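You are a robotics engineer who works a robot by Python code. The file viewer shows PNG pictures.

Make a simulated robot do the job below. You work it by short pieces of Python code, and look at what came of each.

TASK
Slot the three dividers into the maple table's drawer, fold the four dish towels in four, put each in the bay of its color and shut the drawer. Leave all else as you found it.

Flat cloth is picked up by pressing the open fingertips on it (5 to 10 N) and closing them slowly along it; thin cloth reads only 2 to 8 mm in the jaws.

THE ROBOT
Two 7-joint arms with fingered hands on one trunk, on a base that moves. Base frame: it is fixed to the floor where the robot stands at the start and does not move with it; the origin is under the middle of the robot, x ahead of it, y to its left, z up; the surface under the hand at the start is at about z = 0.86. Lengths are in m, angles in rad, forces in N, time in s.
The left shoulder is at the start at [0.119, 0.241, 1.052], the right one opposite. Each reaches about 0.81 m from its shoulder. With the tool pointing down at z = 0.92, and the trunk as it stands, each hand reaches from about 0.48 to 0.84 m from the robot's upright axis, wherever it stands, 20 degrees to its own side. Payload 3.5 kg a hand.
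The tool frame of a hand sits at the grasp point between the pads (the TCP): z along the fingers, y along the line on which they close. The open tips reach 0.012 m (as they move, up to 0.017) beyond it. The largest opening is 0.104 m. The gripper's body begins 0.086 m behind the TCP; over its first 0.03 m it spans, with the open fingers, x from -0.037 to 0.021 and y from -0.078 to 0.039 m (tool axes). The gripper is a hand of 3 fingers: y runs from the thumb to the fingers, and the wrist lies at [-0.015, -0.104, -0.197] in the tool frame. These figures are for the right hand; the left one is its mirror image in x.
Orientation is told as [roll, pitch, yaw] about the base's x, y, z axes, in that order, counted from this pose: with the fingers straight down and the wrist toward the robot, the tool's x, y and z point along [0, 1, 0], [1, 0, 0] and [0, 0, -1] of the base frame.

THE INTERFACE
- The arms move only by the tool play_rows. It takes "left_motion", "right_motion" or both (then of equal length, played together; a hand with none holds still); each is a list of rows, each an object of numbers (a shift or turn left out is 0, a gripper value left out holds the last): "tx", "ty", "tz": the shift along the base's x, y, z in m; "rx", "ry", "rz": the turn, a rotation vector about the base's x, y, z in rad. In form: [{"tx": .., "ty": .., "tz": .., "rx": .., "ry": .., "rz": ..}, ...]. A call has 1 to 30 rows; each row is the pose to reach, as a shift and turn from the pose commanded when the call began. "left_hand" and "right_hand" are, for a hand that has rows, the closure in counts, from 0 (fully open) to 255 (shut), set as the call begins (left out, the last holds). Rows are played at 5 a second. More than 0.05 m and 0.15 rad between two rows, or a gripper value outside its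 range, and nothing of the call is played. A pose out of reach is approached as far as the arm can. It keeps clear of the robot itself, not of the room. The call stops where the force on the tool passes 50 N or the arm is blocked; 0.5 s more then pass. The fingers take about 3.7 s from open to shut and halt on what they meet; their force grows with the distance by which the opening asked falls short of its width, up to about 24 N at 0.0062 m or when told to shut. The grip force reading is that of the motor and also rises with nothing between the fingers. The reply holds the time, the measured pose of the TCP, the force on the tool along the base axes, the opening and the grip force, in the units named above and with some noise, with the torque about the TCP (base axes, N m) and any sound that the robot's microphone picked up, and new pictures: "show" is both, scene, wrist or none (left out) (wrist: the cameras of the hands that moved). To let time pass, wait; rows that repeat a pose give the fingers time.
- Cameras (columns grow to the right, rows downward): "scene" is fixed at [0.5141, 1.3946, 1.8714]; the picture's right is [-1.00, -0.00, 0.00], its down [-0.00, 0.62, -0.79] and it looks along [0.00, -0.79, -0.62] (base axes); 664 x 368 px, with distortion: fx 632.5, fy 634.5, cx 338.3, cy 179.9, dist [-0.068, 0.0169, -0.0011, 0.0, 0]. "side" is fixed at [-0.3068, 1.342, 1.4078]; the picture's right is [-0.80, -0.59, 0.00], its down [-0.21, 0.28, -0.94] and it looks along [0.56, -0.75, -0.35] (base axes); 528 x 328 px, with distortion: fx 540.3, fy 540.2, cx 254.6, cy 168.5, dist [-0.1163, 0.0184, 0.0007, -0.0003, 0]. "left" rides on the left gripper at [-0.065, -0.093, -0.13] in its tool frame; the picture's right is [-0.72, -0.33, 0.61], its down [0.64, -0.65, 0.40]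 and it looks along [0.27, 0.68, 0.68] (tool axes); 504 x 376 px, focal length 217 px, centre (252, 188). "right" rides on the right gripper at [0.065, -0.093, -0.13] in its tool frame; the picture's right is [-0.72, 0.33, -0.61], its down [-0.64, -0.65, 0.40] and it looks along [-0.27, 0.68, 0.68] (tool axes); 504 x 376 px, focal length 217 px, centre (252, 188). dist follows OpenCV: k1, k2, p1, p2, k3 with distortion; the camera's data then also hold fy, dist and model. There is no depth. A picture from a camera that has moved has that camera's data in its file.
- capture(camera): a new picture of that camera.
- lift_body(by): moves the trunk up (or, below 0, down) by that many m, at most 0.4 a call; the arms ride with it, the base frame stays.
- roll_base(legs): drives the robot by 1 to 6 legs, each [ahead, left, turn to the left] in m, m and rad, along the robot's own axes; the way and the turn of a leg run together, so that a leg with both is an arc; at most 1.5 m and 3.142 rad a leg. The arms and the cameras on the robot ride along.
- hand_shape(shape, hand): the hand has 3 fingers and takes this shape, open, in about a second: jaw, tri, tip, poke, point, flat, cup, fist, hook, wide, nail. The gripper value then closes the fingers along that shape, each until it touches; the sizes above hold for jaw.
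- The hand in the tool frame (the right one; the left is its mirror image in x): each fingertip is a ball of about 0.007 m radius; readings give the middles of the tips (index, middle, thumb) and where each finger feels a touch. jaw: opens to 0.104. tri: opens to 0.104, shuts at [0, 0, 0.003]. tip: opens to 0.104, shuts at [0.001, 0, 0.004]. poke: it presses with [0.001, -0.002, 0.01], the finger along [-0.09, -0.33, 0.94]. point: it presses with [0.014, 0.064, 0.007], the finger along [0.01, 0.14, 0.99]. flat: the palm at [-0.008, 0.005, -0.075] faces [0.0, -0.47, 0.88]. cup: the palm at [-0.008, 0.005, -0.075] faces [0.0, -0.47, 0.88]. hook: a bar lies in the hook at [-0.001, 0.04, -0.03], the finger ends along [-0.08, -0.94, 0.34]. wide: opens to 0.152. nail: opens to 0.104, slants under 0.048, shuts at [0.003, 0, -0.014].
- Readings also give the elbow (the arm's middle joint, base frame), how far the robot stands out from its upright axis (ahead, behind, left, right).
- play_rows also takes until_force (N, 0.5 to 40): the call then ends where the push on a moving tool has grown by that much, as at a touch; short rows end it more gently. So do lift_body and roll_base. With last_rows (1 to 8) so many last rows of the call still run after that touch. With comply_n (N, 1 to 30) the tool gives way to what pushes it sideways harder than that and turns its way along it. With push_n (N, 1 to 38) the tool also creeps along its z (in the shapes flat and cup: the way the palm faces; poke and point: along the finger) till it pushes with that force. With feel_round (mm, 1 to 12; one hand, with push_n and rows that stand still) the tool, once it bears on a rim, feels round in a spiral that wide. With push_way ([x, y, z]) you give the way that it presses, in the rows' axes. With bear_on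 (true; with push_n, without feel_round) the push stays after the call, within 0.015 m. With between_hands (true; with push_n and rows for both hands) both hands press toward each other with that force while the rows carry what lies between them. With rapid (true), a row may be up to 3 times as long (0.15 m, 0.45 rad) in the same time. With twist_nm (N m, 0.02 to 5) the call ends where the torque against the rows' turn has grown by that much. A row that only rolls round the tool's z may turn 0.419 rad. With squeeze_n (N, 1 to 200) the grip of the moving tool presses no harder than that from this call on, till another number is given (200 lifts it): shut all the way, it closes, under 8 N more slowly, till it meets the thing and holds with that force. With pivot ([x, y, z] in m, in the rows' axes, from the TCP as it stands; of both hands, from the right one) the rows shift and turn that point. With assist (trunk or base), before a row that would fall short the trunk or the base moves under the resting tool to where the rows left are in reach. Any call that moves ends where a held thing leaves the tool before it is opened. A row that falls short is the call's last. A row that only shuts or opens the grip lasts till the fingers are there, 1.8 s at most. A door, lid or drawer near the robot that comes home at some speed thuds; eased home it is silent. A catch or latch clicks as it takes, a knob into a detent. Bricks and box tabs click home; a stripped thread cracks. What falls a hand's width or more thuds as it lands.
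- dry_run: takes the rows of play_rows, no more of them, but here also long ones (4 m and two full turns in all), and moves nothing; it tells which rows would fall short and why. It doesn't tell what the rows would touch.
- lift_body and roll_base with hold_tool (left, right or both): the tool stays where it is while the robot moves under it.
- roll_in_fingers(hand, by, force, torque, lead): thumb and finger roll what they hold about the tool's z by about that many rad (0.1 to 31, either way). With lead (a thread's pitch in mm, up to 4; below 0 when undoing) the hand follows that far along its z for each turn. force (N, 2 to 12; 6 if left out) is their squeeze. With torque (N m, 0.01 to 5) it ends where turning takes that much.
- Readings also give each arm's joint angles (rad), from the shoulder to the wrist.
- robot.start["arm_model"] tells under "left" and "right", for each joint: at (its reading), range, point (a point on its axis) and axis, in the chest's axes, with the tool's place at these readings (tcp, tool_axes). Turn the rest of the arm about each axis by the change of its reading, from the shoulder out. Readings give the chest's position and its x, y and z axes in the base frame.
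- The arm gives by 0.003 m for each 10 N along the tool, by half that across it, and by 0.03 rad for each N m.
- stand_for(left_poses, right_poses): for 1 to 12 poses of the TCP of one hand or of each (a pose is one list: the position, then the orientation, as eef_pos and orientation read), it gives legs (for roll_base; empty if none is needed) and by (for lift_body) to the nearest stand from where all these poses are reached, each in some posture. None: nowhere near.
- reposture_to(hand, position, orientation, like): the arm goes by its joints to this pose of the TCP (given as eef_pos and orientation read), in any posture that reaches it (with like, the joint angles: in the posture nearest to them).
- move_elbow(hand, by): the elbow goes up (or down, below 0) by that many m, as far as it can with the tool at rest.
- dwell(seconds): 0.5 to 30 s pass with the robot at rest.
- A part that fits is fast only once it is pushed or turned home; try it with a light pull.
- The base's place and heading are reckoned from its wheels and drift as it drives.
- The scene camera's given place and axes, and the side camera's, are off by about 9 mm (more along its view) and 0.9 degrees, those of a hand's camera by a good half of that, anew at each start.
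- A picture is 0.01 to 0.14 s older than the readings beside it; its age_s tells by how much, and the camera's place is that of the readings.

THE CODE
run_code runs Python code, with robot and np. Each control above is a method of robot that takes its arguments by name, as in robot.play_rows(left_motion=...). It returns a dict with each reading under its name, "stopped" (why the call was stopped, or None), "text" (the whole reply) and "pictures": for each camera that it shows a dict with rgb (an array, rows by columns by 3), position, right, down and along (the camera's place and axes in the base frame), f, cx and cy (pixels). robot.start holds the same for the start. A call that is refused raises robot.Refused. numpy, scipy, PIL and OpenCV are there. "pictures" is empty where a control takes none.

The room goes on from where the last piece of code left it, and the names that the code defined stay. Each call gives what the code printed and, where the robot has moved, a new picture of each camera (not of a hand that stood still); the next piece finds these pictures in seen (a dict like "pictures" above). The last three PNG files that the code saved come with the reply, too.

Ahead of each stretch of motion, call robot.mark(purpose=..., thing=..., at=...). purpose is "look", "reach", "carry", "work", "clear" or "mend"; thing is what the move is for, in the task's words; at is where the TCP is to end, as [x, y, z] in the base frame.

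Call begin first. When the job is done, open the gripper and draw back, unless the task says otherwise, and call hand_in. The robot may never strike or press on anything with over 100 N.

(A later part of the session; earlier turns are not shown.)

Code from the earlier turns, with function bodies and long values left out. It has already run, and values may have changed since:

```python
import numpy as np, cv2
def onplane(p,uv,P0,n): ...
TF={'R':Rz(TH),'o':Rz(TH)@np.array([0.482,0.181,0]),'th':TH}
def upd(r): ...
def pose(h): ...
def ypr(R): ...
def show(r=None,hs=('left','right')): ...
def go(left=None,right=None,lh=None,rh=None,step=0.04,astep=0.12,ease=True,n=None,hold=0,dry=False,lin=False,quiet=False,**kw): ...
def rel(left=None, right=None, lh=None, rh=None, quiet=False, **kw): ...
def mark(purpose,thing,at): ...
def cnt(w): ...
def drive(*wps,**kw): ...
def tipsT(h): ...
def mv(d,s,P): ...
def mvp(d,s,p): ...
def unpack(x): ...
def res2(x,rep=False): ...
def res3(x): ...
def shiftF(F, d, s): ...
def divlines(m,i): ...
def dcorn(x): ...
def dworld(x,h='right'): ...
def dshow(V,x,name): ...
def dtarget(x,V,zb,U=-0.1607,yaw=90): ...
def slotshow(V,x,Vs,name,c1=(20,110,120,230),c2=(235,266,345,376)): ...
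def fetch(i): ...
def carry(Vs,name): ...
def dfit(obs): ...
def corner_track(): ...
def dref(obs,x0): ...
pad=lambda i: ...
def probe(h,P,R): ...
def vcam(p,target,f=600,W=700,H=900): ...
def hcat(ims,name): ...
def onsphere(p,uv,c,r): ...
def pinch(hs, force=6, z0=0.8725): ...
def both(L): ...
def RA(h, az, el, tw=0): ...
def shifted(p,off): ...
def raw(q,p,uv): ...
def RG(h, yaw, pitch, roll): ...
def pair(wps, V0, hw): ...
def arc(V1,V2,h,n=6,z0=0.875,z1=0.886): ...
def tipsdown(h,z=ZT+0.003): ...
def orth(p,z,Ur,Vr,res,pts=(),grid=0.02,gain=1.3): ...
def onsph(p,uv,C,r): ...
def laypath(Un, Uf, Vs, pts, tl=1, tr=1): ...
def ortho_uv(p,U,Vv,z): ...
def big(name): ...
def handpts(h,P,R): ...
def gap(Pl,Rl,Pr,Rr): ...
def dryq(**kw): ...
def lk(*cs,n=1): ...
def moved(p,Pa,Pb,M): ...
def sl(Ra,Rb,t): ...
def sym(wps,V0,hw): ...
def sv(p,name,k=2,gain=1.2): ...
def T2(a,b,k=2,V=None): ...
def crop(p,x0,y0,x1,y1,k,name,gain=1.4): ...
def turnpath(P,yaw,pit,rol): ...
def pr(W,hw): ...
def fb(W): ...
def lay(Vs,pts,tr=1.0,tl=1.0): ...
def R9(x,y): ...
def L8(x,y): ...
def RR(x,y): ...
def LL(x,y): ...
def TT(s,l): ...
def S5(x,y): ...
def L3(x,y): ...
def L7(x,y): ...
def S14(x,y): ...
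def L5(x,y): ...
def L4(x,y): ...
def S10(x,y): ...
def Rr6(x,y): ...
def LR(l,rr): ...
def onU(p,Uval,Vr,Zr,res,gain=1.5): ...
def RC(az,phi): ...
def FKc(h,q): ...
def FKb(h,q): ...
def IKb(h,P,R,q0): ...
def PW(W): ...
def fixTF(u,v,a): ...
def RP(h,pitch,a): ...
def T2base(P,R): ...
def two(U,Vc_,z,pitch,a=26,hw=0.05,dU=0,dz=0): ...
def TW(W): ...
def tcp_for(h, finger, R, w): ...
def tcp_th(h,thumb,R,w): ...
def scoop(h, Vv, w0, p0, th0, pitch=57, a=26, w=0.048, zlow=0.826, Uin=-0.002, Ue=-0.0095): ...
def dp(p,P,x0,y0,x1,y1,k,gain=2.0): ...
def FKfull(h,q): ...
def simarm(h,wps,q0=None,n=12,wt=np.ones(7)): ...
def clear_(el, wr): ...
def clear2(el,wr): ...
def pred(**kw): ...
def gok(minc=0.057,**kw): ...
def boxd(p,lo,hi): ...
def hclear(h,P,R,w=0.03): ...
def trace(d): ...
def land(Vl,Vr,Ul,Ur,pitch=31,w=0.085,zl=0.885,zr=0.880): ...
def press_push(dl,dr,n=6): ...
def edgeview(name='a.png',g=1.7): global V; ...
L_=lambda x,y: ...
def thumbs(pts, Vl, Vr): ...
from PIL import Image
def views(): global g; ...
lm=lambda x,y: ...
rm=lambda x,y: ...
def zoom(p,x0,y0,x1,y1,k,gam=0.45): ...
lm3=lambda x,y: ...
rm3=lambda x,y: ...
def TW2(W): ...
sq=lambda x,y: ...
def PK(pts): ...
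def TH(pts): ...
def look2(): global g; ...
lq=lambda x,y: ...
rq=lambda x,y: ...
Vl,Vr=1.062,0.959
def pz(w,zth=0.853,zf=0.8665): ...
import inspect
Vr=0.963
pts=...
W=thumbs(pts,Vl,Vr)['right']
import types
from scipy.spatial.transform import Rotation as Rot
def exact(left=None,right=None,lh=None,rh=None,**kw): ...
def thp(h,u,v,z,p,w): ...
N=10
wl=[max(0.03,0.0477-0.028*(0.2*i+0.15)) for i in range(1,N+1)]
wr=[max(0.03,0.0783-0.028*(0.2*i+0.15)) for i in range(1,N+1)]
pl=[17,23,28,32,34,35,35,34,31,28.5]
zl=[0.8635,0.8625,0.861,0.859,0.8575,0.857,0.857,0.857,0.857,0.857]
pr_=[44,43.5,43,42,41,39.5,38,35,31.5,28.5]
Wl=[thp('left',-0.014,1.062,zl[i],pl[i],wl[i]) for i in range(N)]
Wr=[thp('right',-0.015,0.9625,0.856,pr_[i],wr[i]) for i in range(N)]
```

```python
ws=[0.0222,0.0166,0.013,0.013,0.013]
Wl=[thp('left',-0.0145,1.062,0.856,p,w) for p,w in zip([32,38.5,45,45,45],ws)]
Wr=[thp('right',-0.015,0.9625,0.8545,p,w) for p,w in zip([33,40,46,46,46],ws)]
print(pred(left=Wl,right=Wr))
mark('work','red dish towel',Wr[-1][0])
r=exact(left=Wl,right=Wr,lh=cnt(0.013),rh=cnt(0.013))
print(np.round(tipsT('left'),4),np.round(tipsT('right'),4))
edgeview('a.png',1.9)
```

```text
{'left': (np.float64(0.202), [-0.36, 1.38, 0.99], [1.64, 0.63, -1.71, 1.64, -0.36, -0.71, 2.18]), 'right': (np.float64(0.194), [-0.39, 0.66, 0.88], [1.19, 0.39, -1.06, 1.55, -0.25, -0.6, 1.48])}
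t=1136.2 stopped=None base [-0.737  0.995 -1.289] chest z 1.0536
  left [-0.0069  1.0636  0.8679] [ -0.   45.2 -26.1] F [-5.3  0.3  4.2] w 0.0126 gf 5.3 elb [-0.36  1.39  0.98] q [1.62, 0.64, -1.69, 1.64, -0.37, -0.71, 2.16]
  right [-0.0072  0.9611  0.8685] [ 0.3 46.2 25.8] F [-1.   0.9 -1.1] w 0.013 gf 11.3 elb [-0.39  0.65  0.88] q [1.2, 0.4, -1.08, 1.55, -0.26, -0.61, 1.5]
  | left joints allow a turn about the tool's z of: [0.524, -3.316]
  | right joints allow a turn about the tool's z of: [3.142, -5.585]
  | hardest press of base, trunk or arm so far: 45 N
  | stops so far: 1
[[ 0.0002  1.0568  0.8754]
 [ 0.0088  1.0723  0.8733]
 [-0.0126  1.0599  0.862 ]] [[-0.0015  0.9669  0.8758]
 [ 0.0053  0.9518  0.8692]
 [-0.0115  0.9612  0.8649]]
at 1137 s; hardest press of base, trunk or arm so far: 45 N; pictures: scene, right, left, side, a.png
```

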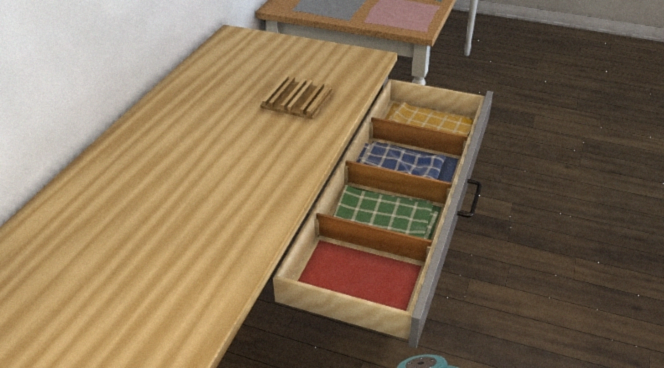

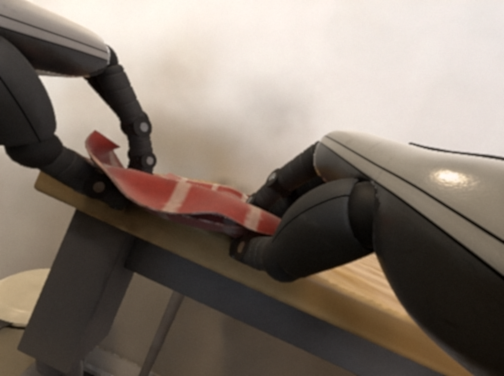

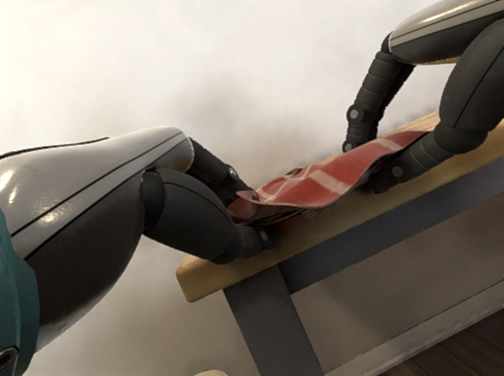

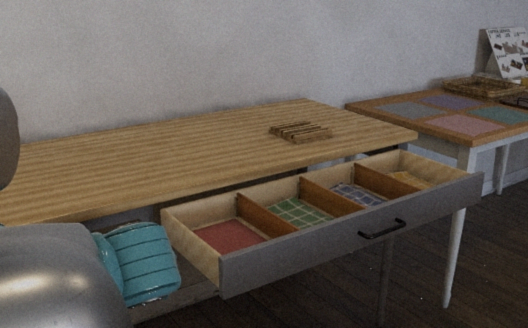

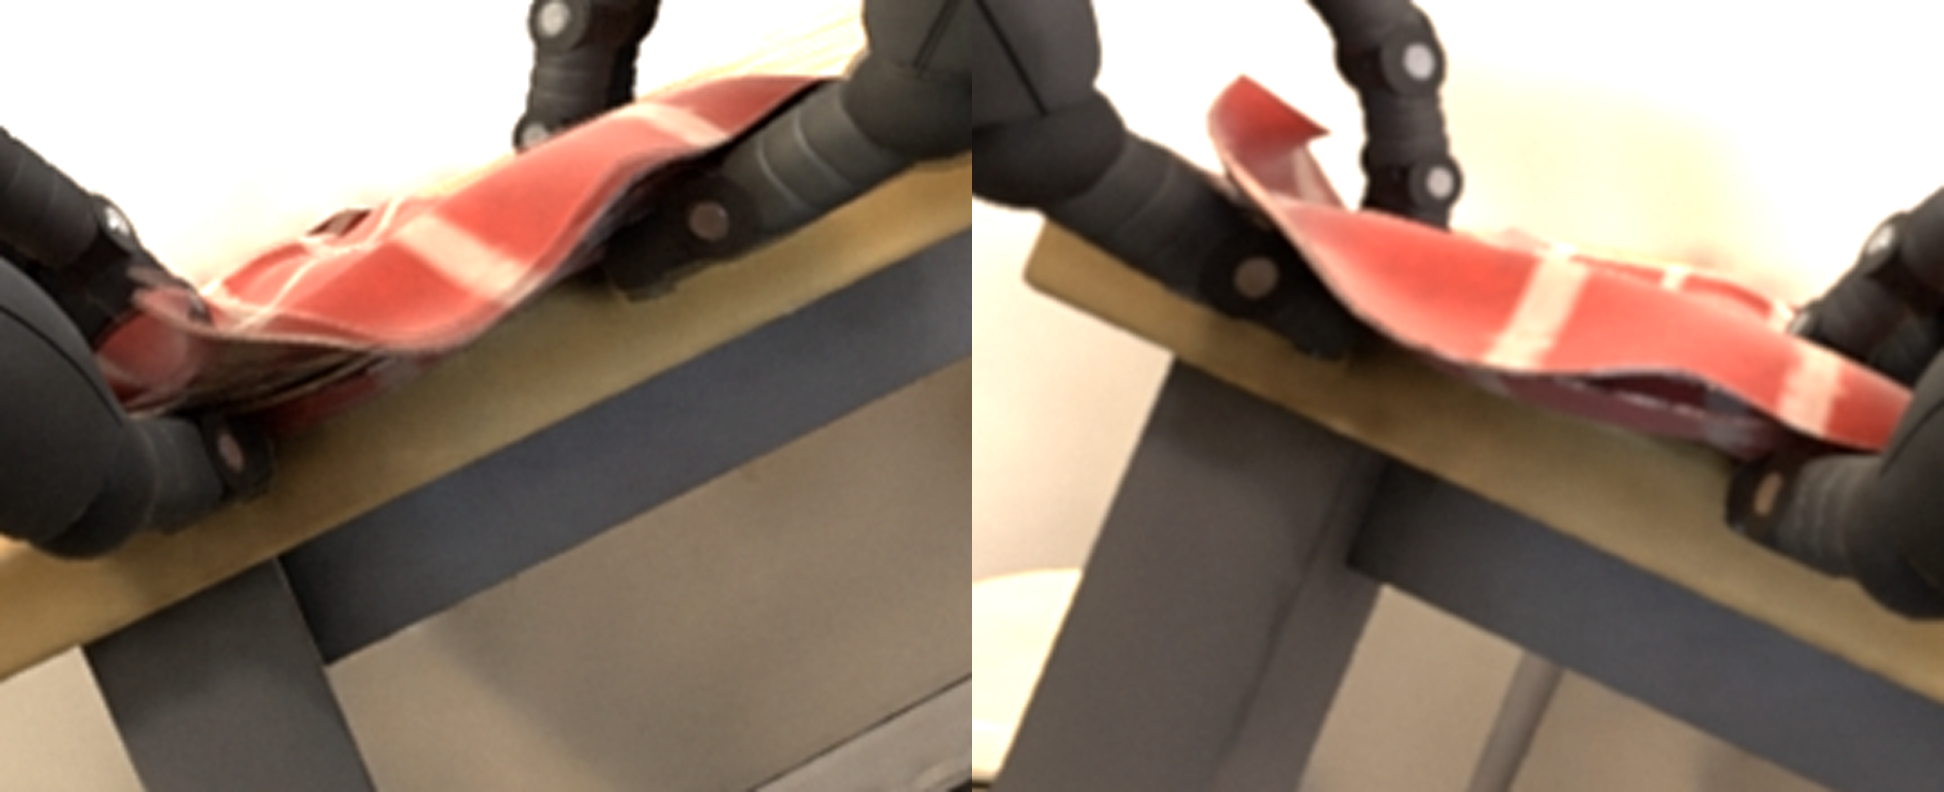

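```python
mark('carry','red dish towel',(-0.008,1.012,0.92))
Pl,Rl_=pose('left');Pr,Rr_=pose('right')
Wl=[(Pl+np.array(d),Rl_) for d in [(-0.0005,0,0.001),(-0.001,0,0.002),(-0.0015,0,0.003),(-0.002,0,0.004),(-0.002,0,0.005)]]
Wr=[(Pr+np.array(d),Rr_) for d in [(-0.0005,0,0.001),(-0.001,0,0.002),(-0.0015,0,0.003),(-0.002,0,0.004),(-0.002,0,0.005)]]
r=exact(left=Wl,right=Wr,lh=255,rh=255)
Vc=(Pl[1]+Pr[1])/2;hw=(Pl[1]-Pr[1])/2;print(Vc,hw)
r=gok(**TW([(-0.010,Vc,0.888,46,26,hw),(-0.008,Vc,0.92,48,26,hw)]),step=0.012)
print(np.round(tipsT('left'),4),np.round(tipsT('right'),4))
edgeview('a.png',1.9)
```

```text
t=1138.9 stopped=None base [-0.737  0.995 -1.289] chest z 1.0534
  left [-0.0085  1.0633  0.8713] [  0.1  45.1 -26.1] F [-4.6 -0.6  2.6] w 0.0042 gf 24.1 elb [-0.36  1.39  0.99] q [1.63, 0.64, -1.69, 1.66, -0.35, -0.72, 2.15]
  right [-0.0088  0.9609  0.8713] [ 0.3 46.  25.8] F [-0.7  1.1 -2.9] w 0.0027 gf 23.9 elb [-0.39  0.65  0.88] q [1.21, 0.41, -1.08, 1.57, -0.24, -0.62, 1.49]
  | left joints allow a turn about the tool's z of: [0.524, -3.316]
  | right joints allow a turn about the tool's z of: [3.142, -5.76]
  | hardest press of base, trunk or arm so far: 45 N
  | stops so far: 1
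1.0123802353579578 0.0512509277545703
pred {'left': (np.float64(0.212), [-0.36, 1.39, 1.01], [1.72, 0.67, -1.68, 1.72, -0.28, -0.74, 2.1]), 'right': (np.float64(0.19), [-0.38, 0.65, 0.91], [1.29, 0.43, -1.08, 1.63, -0.16, -0.68, 1.45])}
t=1140.6 stopped=None base [-0.737  0.995 -1.289] chest z 1.0528
  left [-0.0059  1.0651  0.9198] [  0.1  48.  -26. ] F [-1.2 -2.1  0. ] w 0.0042 gf 24.3 elb [-0.36  1.39  1.01] q [1.74, 0.66, -1.71, 1.71, -0.29, -0.74, 2.12]
  right [-0.0076  0.9616  0.9196] [-0.  47.8 26.1] F [-1.6  2.4 -4.7] w 0.0 gf 23.4 elb [-0.38  0.65  0.9 ] q [1.28, 0.42, -1.07, 1.63, -0.15, -0.68, 1.43]
  | left joints allow a turn about the tool's z of: [5.585, -3.316]
  | right joints allow a turn about the tool's z of: [3.142, -5.76]
  | hardest press of base, trunk or arm so far: 45 N
  | stops so far: 1
[[-0.0019  1.0596  0.9235]
 [ 0.0067  1.0737  0.9241]
 [-0.0092  1.0649  0.9111]] [[-0.0049  0.9736  0.9251]
 [-0.0016  0.9516  0.915 ]
 [-0.0111  0.9656  0.9159]]
at 1141 s; hardest press of base, trunk or arm so far: 45 N; pictures: scene, right, left, side, a.png
```

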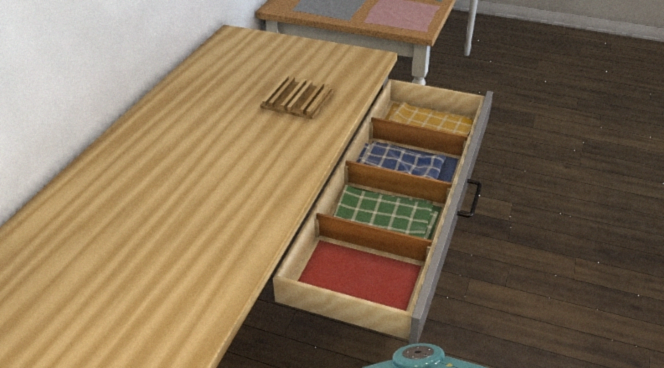

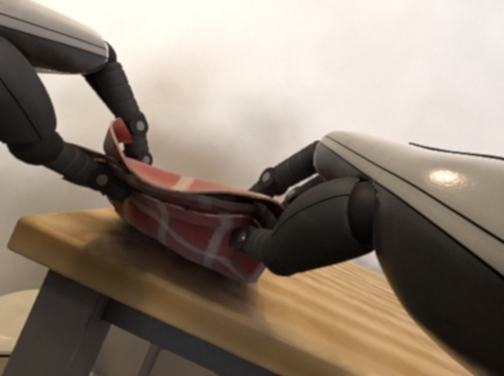

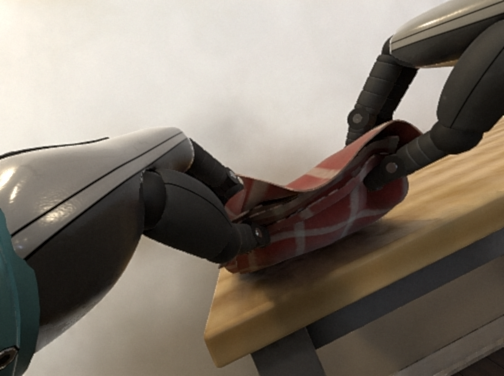

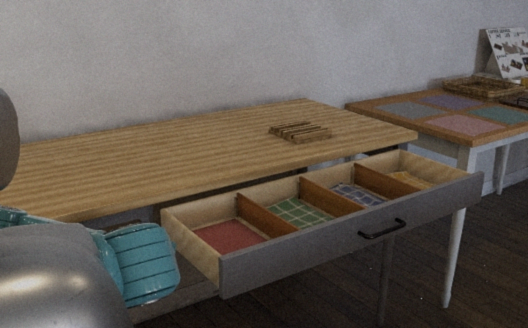

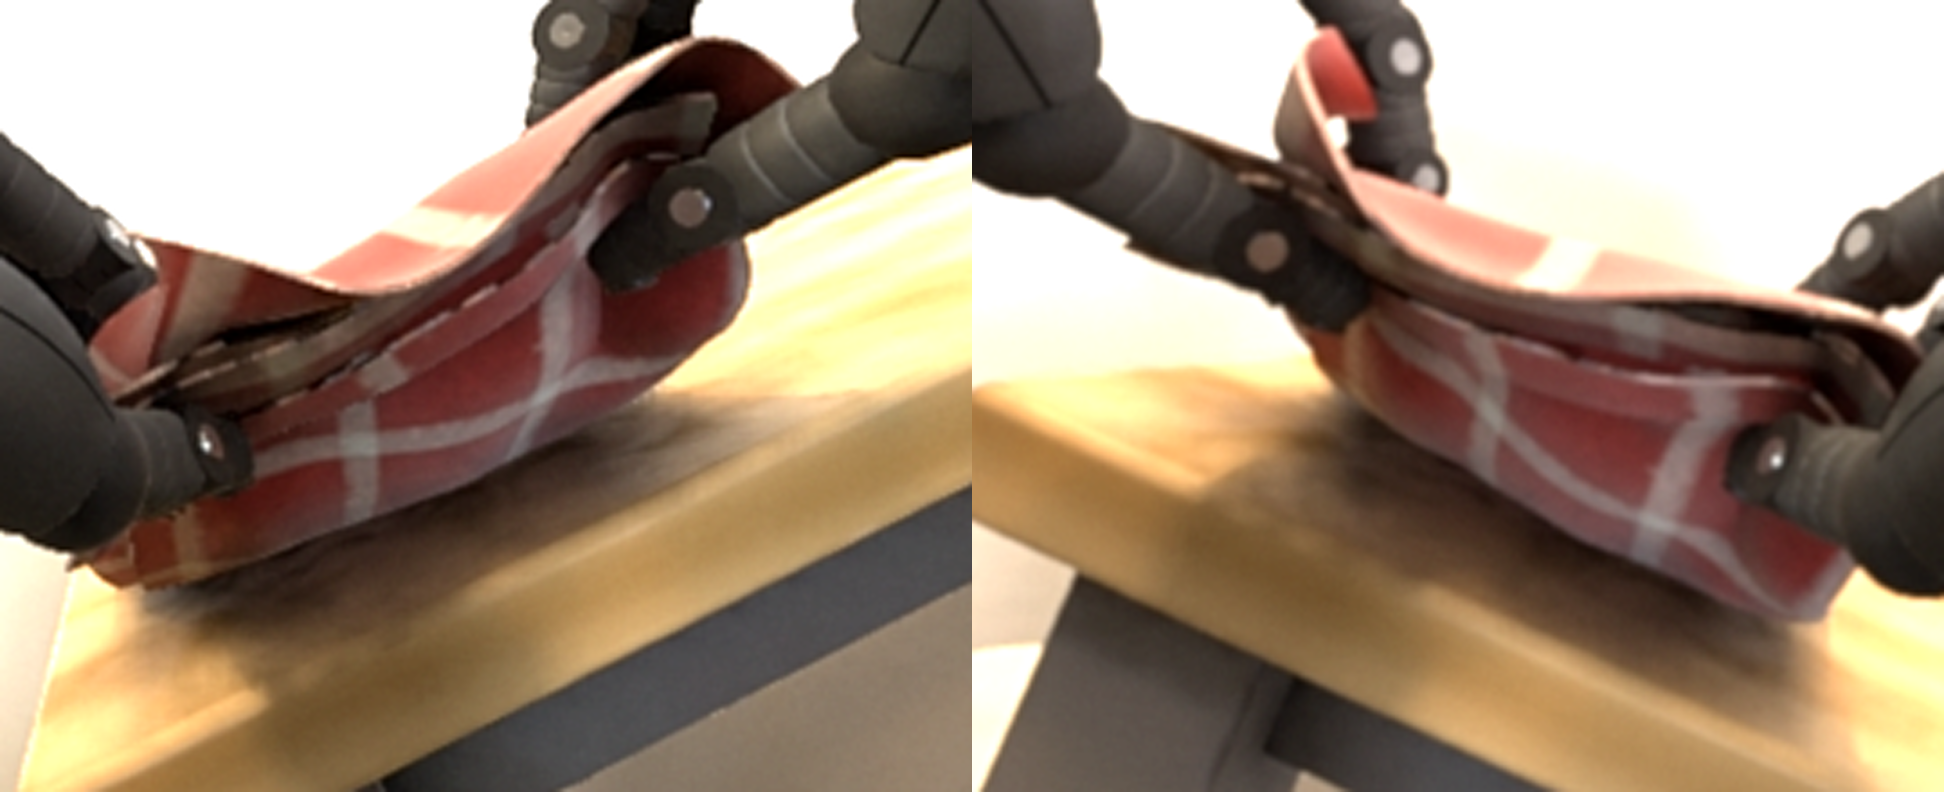

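```python
hw=0.0517;Vc=1.0133
mark('carry','red dish towel',(0.012,Vc,1.09))
r=gok(**TW([(-0.003,Vc,0.99,50,26,hw),(0.012,Vc,1.09,52,26,hw)]),step=0.022)
print(np.round(tipsT('left'),4),np.round(tipsT('right'),4))
views()
```

```text
pred {'left': (np.float64(0.228), [-0.36, 1.39, 1.11], [2.12, 0.64, -1.72, 1.66, 0.14, -0.66, 1.9]), 'right': (np.float64(0.192), [-0.34, 0.65, 1.0], [1.66, 0.4, -1.07, 1.56, 0.22, -0.77, 1.26])}
t=1143.2 stopped=None base [-0.737  0.995 -1.289] chest z 1.0536
  left [0.0123 1.0645 1.0893] [ -0.   52.2 -26. ] F [-1.  -0.5 -0.4] w 0.0042 gf 23.6 elb [-0.36  1.39  1.11] q [2.1, 0.64, -1.71, 1.66, 0.13, -0.66, 1.9]
  right [0.0121 0.9619 1.0901] [-0.3 52.1 25.9] F [-1.9  1.7 -4.3] w 0.0 gf 24.1 elb [-0.34  0.65  1.01] q [1.66, 0.4, -1.08, 1.56, 0.2, -0.78, 1.28]
  | left joints allow a turn about the tool's z of: [2.094, -2.618]
  | right joints allow a turn about the tool's z of: [2.269, -1.92]
  | hardest press of base, trunk or arm so far: 45 N
  | stops so far: 1
[[0.016  1.0591 1.0933]
 [0.0245 1.0732 1.0945]
 [0.0096 1.0643 1.0804]] [[0.0145 0.9739 1.0958]
 [0.0184 0.9518 1.0859]
 [0.009  0.9659 1.0861]]
at 1146 s; hardest press of base, trunk or arm so far: 45 N; pictures: scene, right, left, side, a.png, c.png
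```

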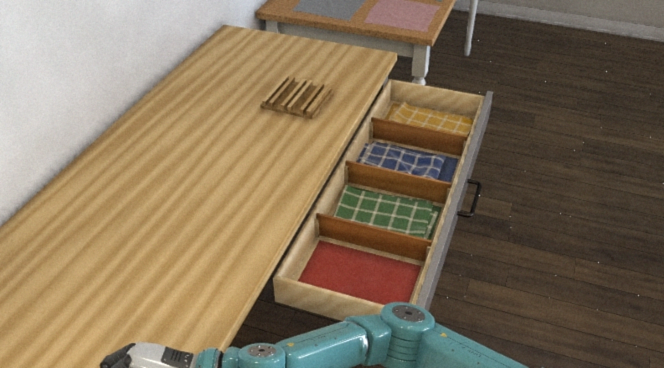

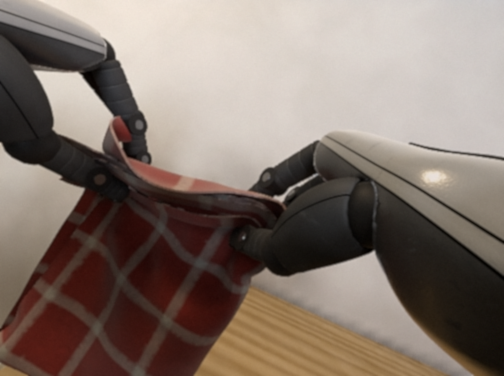

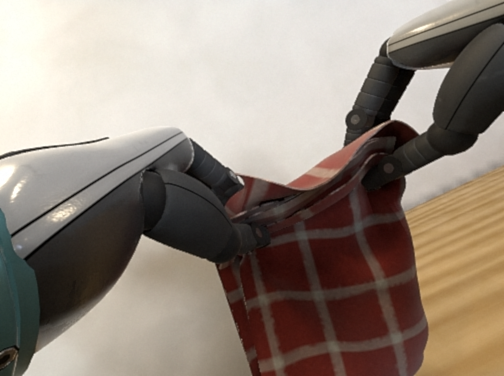

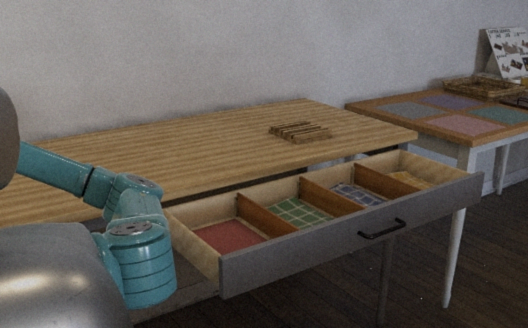

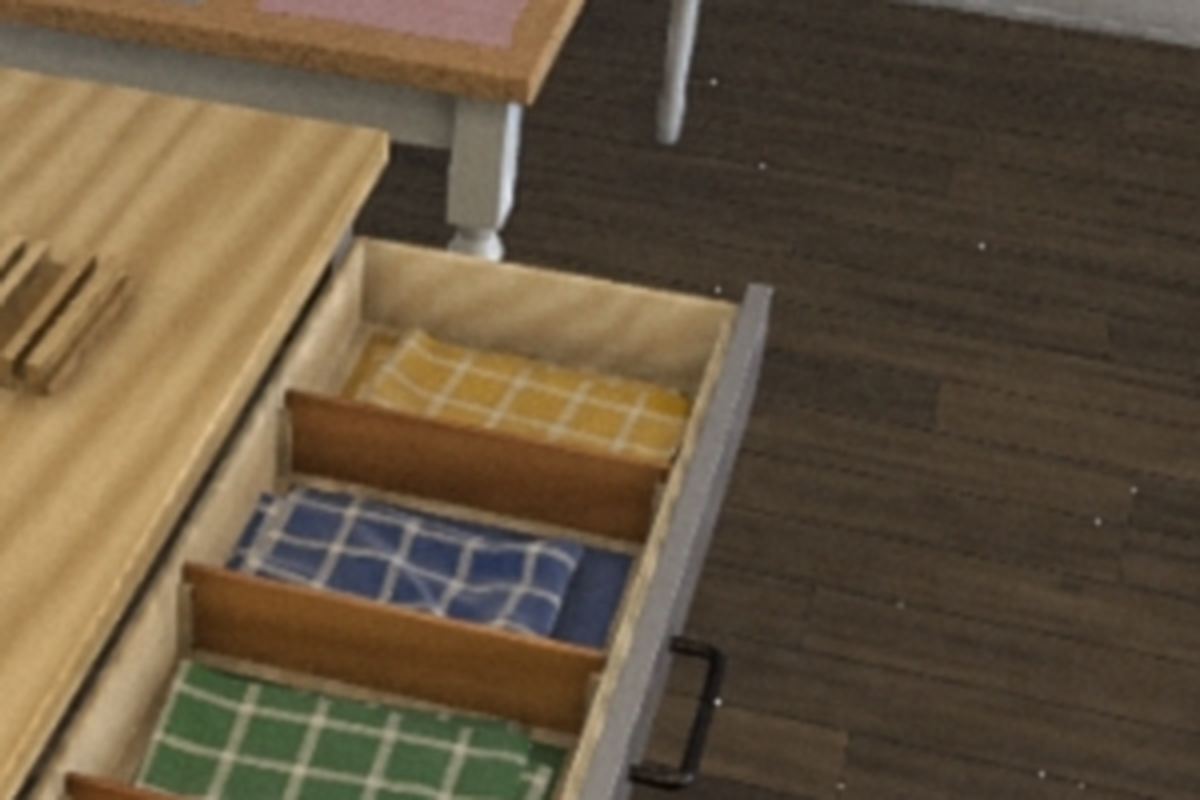

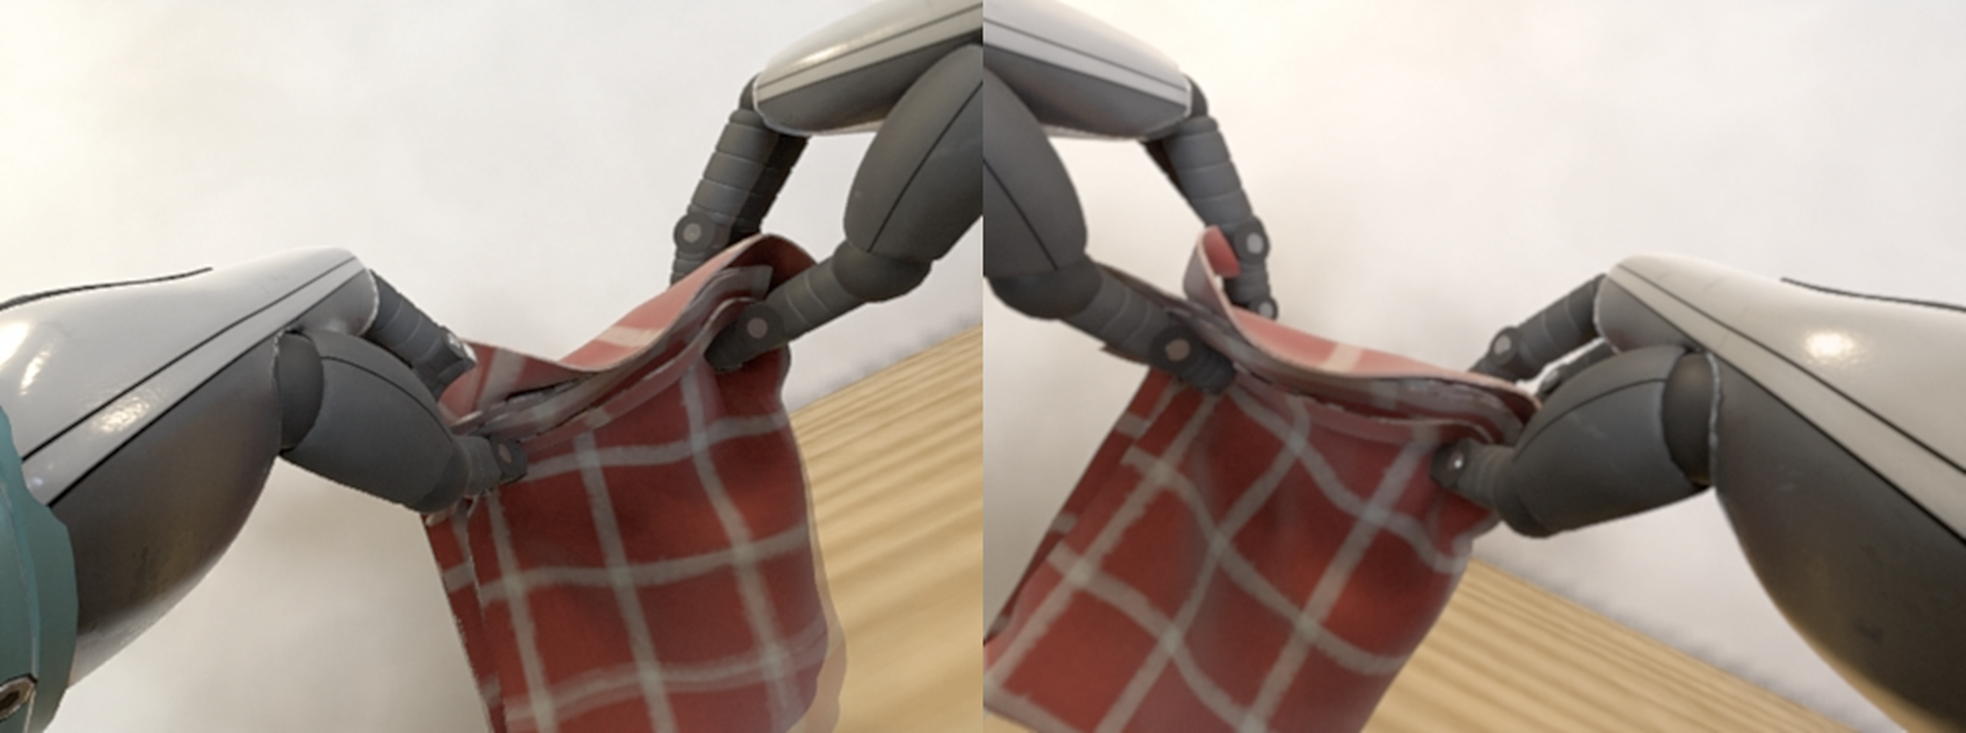

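```python
mark('carry','red dish towel',(-0.03,0.36,1.09))
r=drive((-0.78,0.33,0))
g=lk('left','right','scene','side',n=1)
print(pose('left')[0],pose('right')[0])
im=np.hstack([np.asarray(g['left']['rgb']),np.asarray(g['right']['rgb'])]).astype(float)
Image.fromarray((255*(im/255)**0.7).astype(np.uint8)).resize((1966,733),Image.LANCZOS).save('c.png')
```

```text
t=1149.1 stopped=None base [-0.777  0.355  0.659] chest z 1.0537
  left [-0.0301  0.4487  1.0898] [  2.   52.2 -26. ] F [-0.7 -1.9  0.4] w 0.0042 gf 24.3 elb [-0.41  0.76  1.11] q [2.1, 0.64, -1.71, 1.66, 0.13, -0.66, 1.9]
  right [-0.0263  0.3454  1.0903] [ 1.7 52.1 26. ] F [-1.8  1.7 -4.3] w 0.0 gf 24.1 elb [-0.37  0.02  1.01] q [1.66, 0.4, -1.08, 1.56, 0.21, -0.78, 1.28]
  | hardest press of base, trunk or arm so far: 45 N
  | stops so far: 1
[-0.0301  0.4487  1.0898] [-0.0263  0.3454  1.0903]
at 1150 s; hardest press of base, trunk or arm so far: 45 N; pictures: scene, right, left, side, c.png
```

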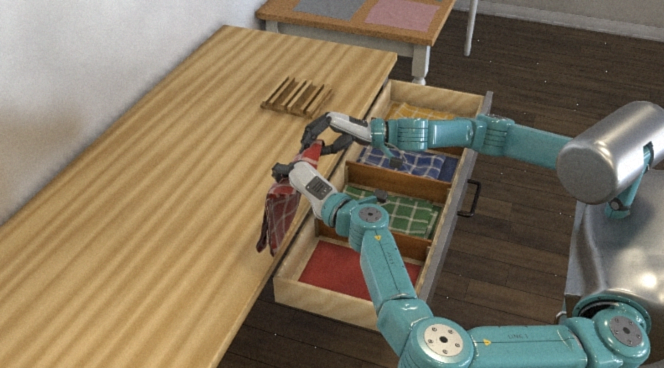

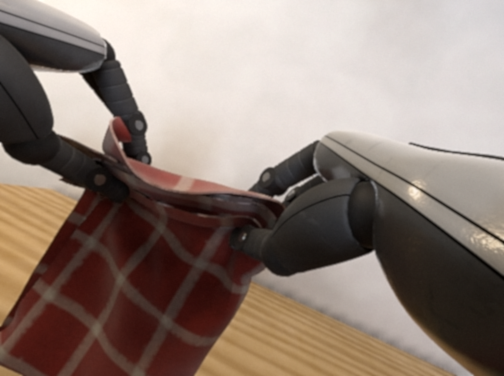

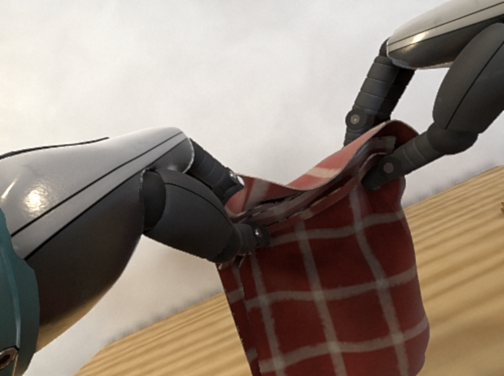

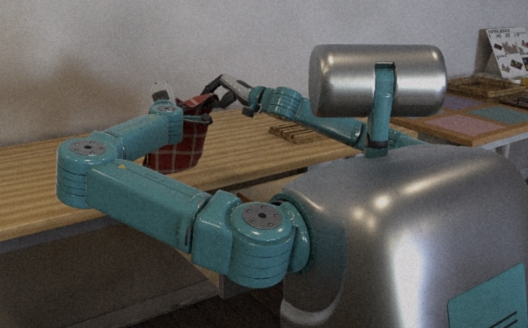

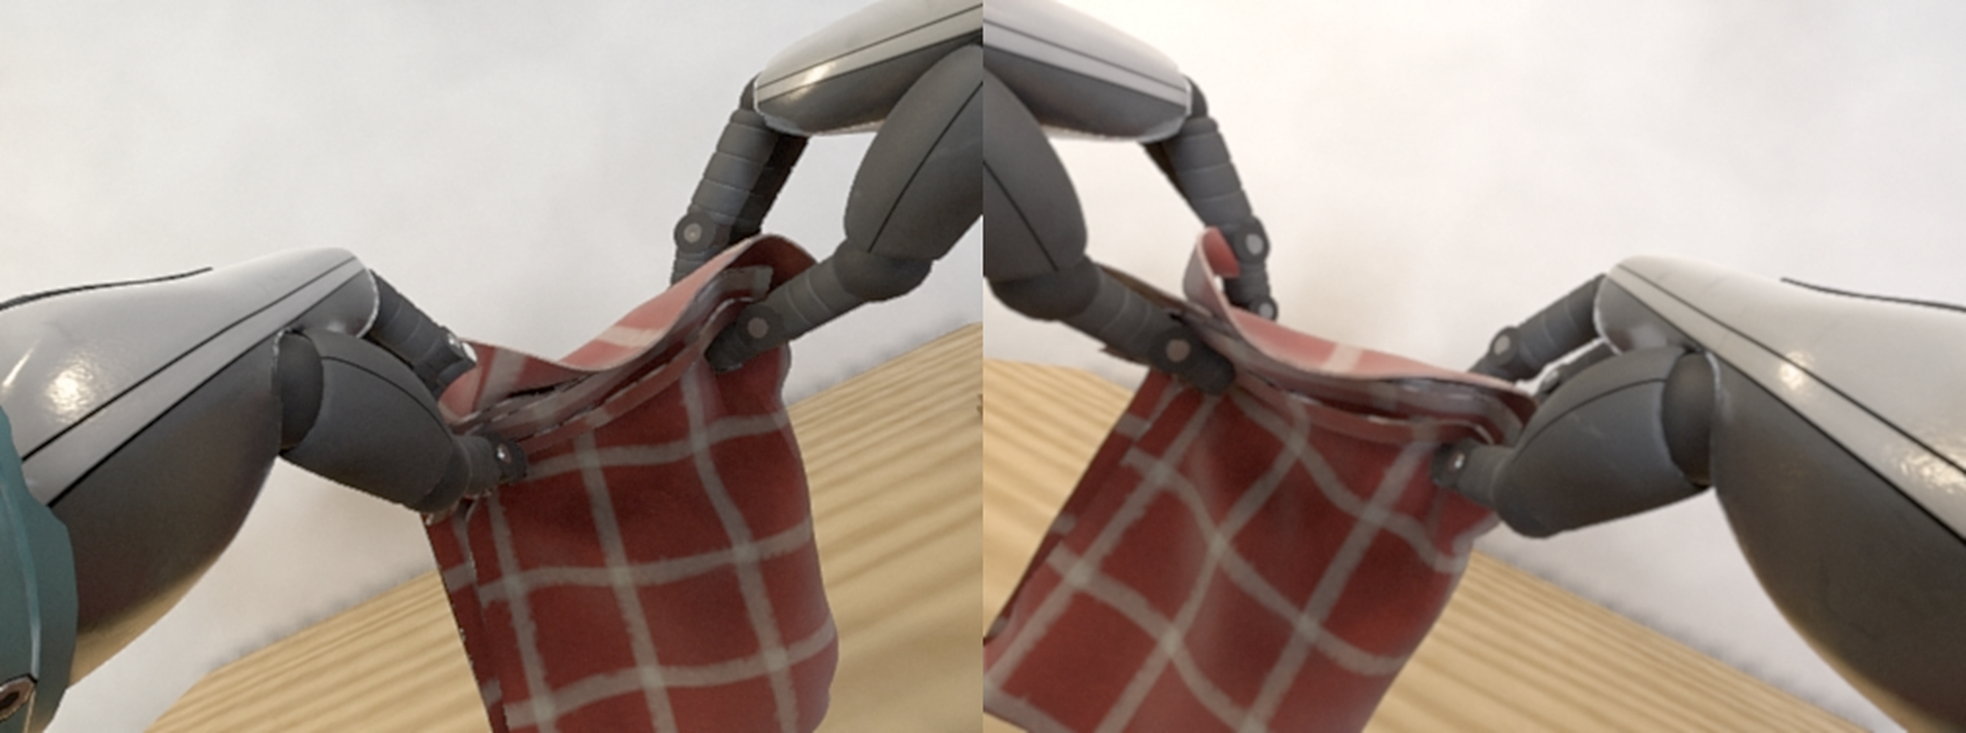

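```python
g=lk('scene','side','left','right',n=3)
P=list(tipsT('left'))+list(tipsT('right'))
a=dp(g['scene'],P,240,100,380,270,6,1.5);b=dp(g['side'],P,125,60,265,190,6,1.8)
hcat([a,b],'a.png')
for nm,uv in [('tail L',(258,250)),('tail',(274,256))]: print(nm,np.round(onplane(g['scene'],uv,np.array([0.0,0,0]),np.array([1.,0,0])),3) if False else '')
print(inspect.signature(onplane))
```

```text
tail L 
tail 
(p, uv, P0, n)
at 1150 s; hardest press of base, trunk or arm so far: 45 N; pictures: a.png
```

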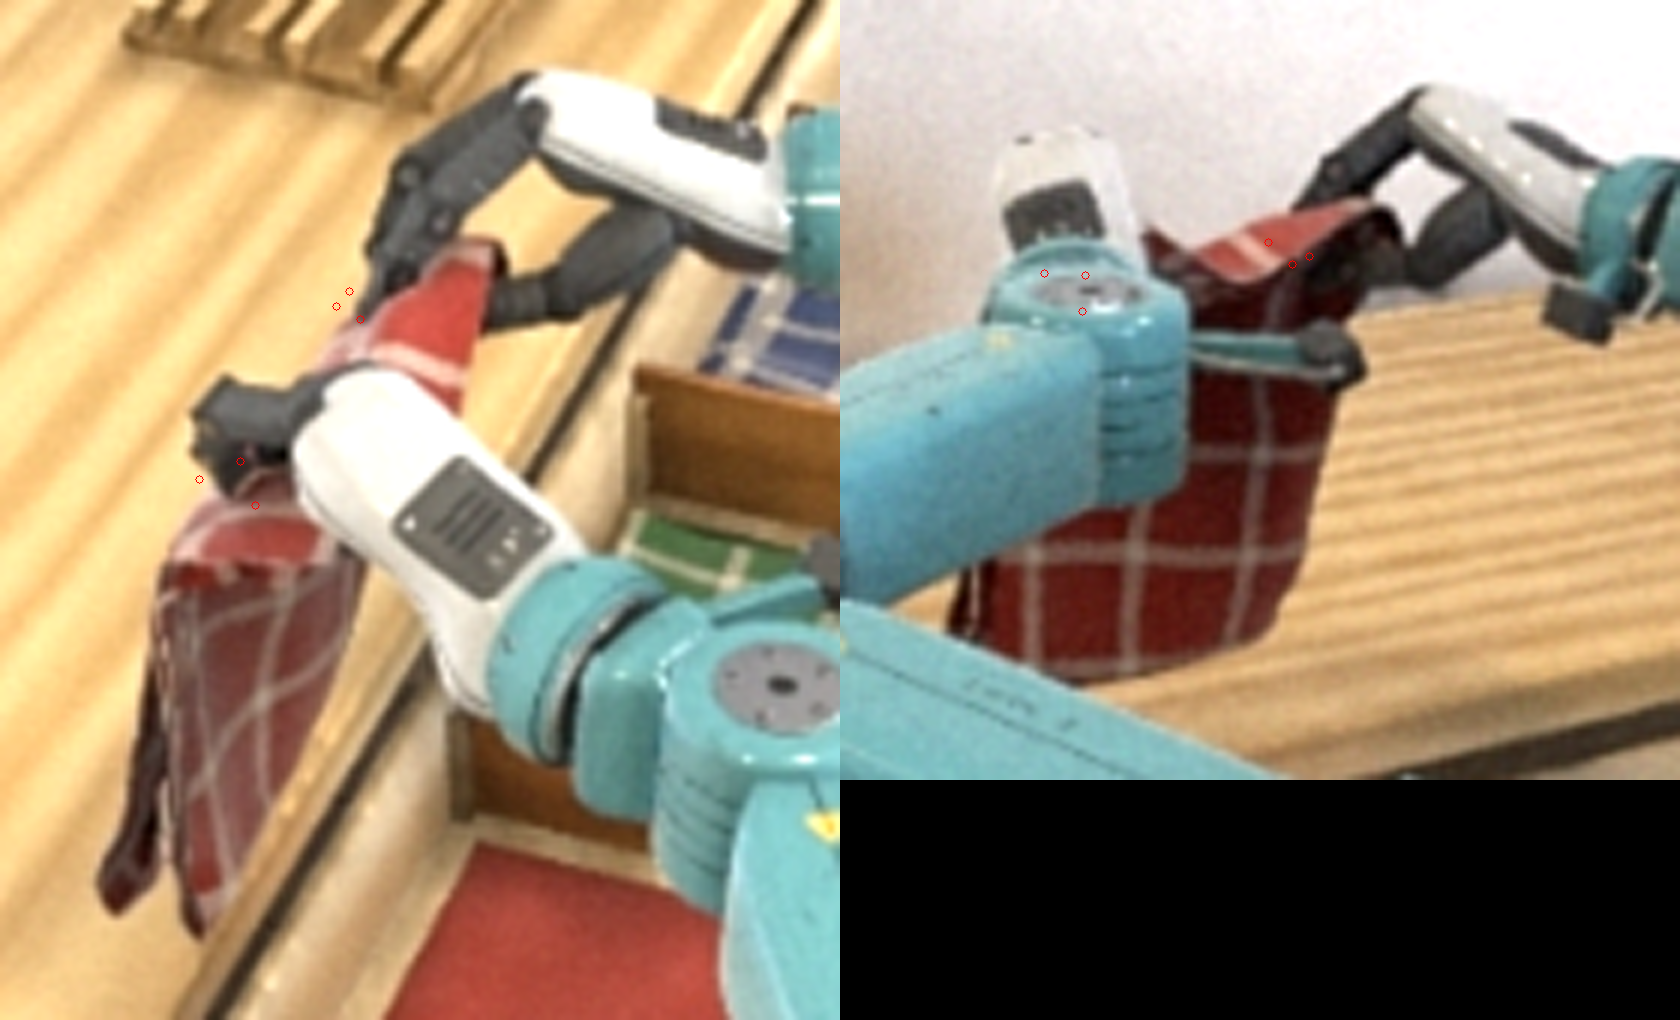

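```python
S=g['scene'];D=g['side']
for nm,uv in [('bottom pair L',(240+200/6,100+935/6)),('top pair L',(240+115/6,100+912/6))]:
    print(nm,[np.round(onplane(S,uv,np.array([0,v,0.]),np.array([0,1.,0])),3) for v in (0.47,0.485,0.50)])
for nm,uv in [('bottom R',(125+(1265-840)/6,60+640/6)),('bottom mid',(125+(1130-840)/6,60+680/6)),('fold side',(125+(1310-840)/6,60+520/6))]:
    print(nm,[np.round(onplane(D,uv,np.array([u,0,0.]),np.array([1.,0,0])),3) for u in (-0.03,-0.015,0.0)])
hw=0.0517
path=[(0.012,0.37,1.07,52,26,hw),(0.02,0.347,1.05,52,26,hw),(0,0.343,1.017,52,25,hw),(-0.05,0.343,0.955,50,25,hw),(-0.08,0.343,0.938,48,25,hw),(-0.105,0.343,0.905,44,25,hw),(-0.152,0.343,0.86,34,25,hw),(-0.192,0.343,0.818,22,25,hw),(-0.215,0.343,0.786,15,25,hw)]
print(dryq(**TW(path)),pred(**TW(path)))
```

```text
bottom pair L [array([-0.01 ,  0.47 ,  0.891]), array([-0.018,  0.485,  0.909]), array([-0.026,  0.5  ,  0.926])]
top pair L [array([0.024, 0.47 , 0.891]), array([0.015, 0.485, 0.909]), array([0.006, 0.5  , 0.926])]
bottom R [array([-0.03 ,  0.367,  0.92 ]), array([-0.015,  0.359,  0.914]), array([0.   , 0.352, 0.908])]
bottom mid [array([-0.03 ,  0.433,  0.915]), array([-0.015,  0.426,  0.909]), array([-0.   ,  0.419,  0.903])]
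fold side [array([-0.03 ,  0.343,  0.971]), array([-0.015,  0.335,  0.965]), array([0.   , 0.327, 0.96 ])]
every row is in reach {'left': (np.float64(0.103), [-0.41, 0.76, 0.99], [1.67, 0.64, -1.8, 2.1, 0.23, -1.04, 2.0]), 'right': (np.float64(0.1), [-0.47, -0.06, 0.88], [1.07, 0.72, -1.12, 2.15, 0.26, -1.12, 1.46])}
at 1150 s; hardest press of base, trunk or arm so far: 45 N; pictures: scene, side
```

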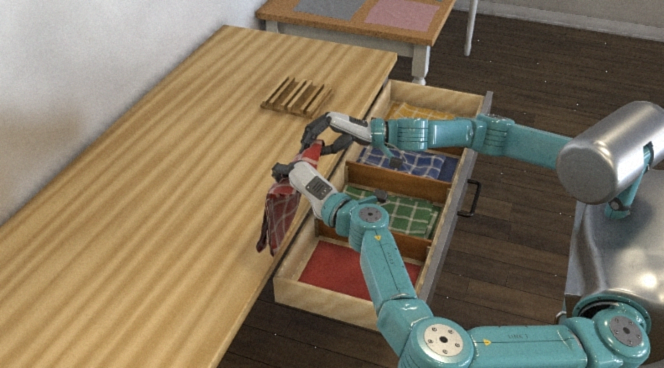

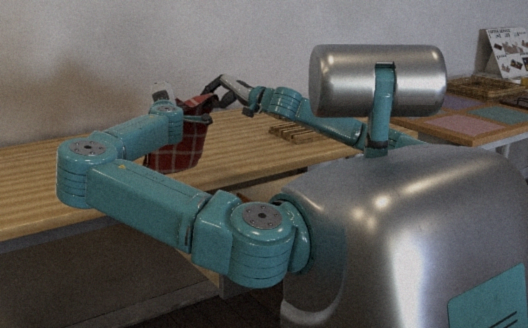

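```python
Lc,Rc_=g['left'],g['right']
for nm,p,uv in [('fold',Lc,(414,270)),('fold',Lc,(428,340)),('left edge',Lc,(228,300)),('left edge',Lc,(248,370)),('left edge',Rc_,(60,235)),('left edge',Rc_,(10,315)),('fold',Rc_,(250,280)),('fold',Rc_,(200,370))]:
    print(nm,[np.round(onplane(p,uv,np.array([u,0,0.]),np.array([1.,0,0])),3) for u in (-0.015,0.0,0.015)])
```

```text
fold [array([-0.015,  0.346,  1.002]), array([0.   , 0.338, 0.994]), array([0.015, 0.33 , 0.986])]
fold [array([-0.015,  0.361,  0.949]), array([0.   , 0.354, 0.937]), array([0.015, 0.347, 0.925])]
left edge [array([-0.015,  0.496,  1.041]), array([0.   , 0.5  , 1.036]), array([0.015, 0.504, 1.032])]
left edge [array([-0.015,  0.502,  0.985]), array([-0.   ,  0.507,  0.976]), array([0.015, 0.512, 0.967])]
left edge [array([-0.015,  0.488,  1.025]), array([0.   , 0.501, 1.018]), array([0.015, 0.513, 1.011])]
left edge [array([-0.015,  0.495,  0.953]), array([0.   , 0.508, 0.94 ]), array([0.015, 0.521, 0.927])]
fold [array([-0.015,  0.33 ,  1.057]), array([0.   , 0.329, 1.052]), array([0.015, 0.328, 1.048])]
fold [array([-0.015,  0.339,  0.982]), array([0.   , 0.339, 0.971]), array([0.015, 0.338, 0.961])]
at 1150 s; hardest press of base, trunk or arm so far: 45 N; pictures: none, as the robot has not moved
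```

```python
path=[(0.008,0.345,1.075,52,26,hw),(0.028,0.322,1.052,52,26,hw),(0.028,0.320,1.036,52,26,hw),(0.005,0.323,1.006,52,25,hw),(-0.04,0.329,0.948,50,25,hw)]
mark('carry','red dish towel',(-0.215,0.335,0.786))
r=gok(**TW(path),step=0.016)
g=lk('scene','side','left','right',n=2)
im=np.hstack([np.asarray(g['left']['rgb']),np.asarray(g['right']['rgb'])]).astype(float)
Image.fromarray((255*(im/255)**0.7).astype(np.uint8)).resize((1966,733),Image.LANCZOS).save('c.png')
P=list(tipsT('left'))+list(tipsT('right'))
Image.fromarray(dp(g['scene'],P,220,130,440,330,5,1.4)).save('a.png')
```

```text
pred {'left': (np.float64(0.169), [-0.38, 0.72, 1.02], [1.77, 0.48, -1.68, 1.62, -0.22, -0.8, 2.04]), 'right': (np.float64(0.11), [-0.42, -0.02, 0.91], [1.27, 0.57, -0.99, 1.71, -0.07, -0.65, 1.37])}
t=1154.0 stopped=None base [-0.777  0.356  0.659] chest z 1.0533
  left [-0.0395  0.381   0.9477] [ -0.   50.1 -25. ] F [-1.  -1.1  0.3] w 0.0042 gf 24.5 elb [-0.38  0.72  1.02] q [1.77, 0.48, -1.68, 1.62, -0.22, -0.8, 2.04]
  right [-0.0403  0.2783  0.948 ] [-0.3 50.2 25.1] F [-1.3  1.7 -3.5] w 0.0 gf 23.7 elb [-0.42 -0.02  0.91] q [1.26, 0.56, -0.97, 1.72, -0.08, -0.66, 1.36]
  | left joints allow a turn about the tool's z of: [5.76, -2.967]
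  | right joints allow a turn about the tool's z of: [3.316, -5.585]
  | hardest press of base, trunk or arm so far: 45 N
  | stops so far: 1
at 1154 s; hardest press of base, trunk or arm so far: 45 N; pictures: scene, right, left, side, c.png, a.png
```

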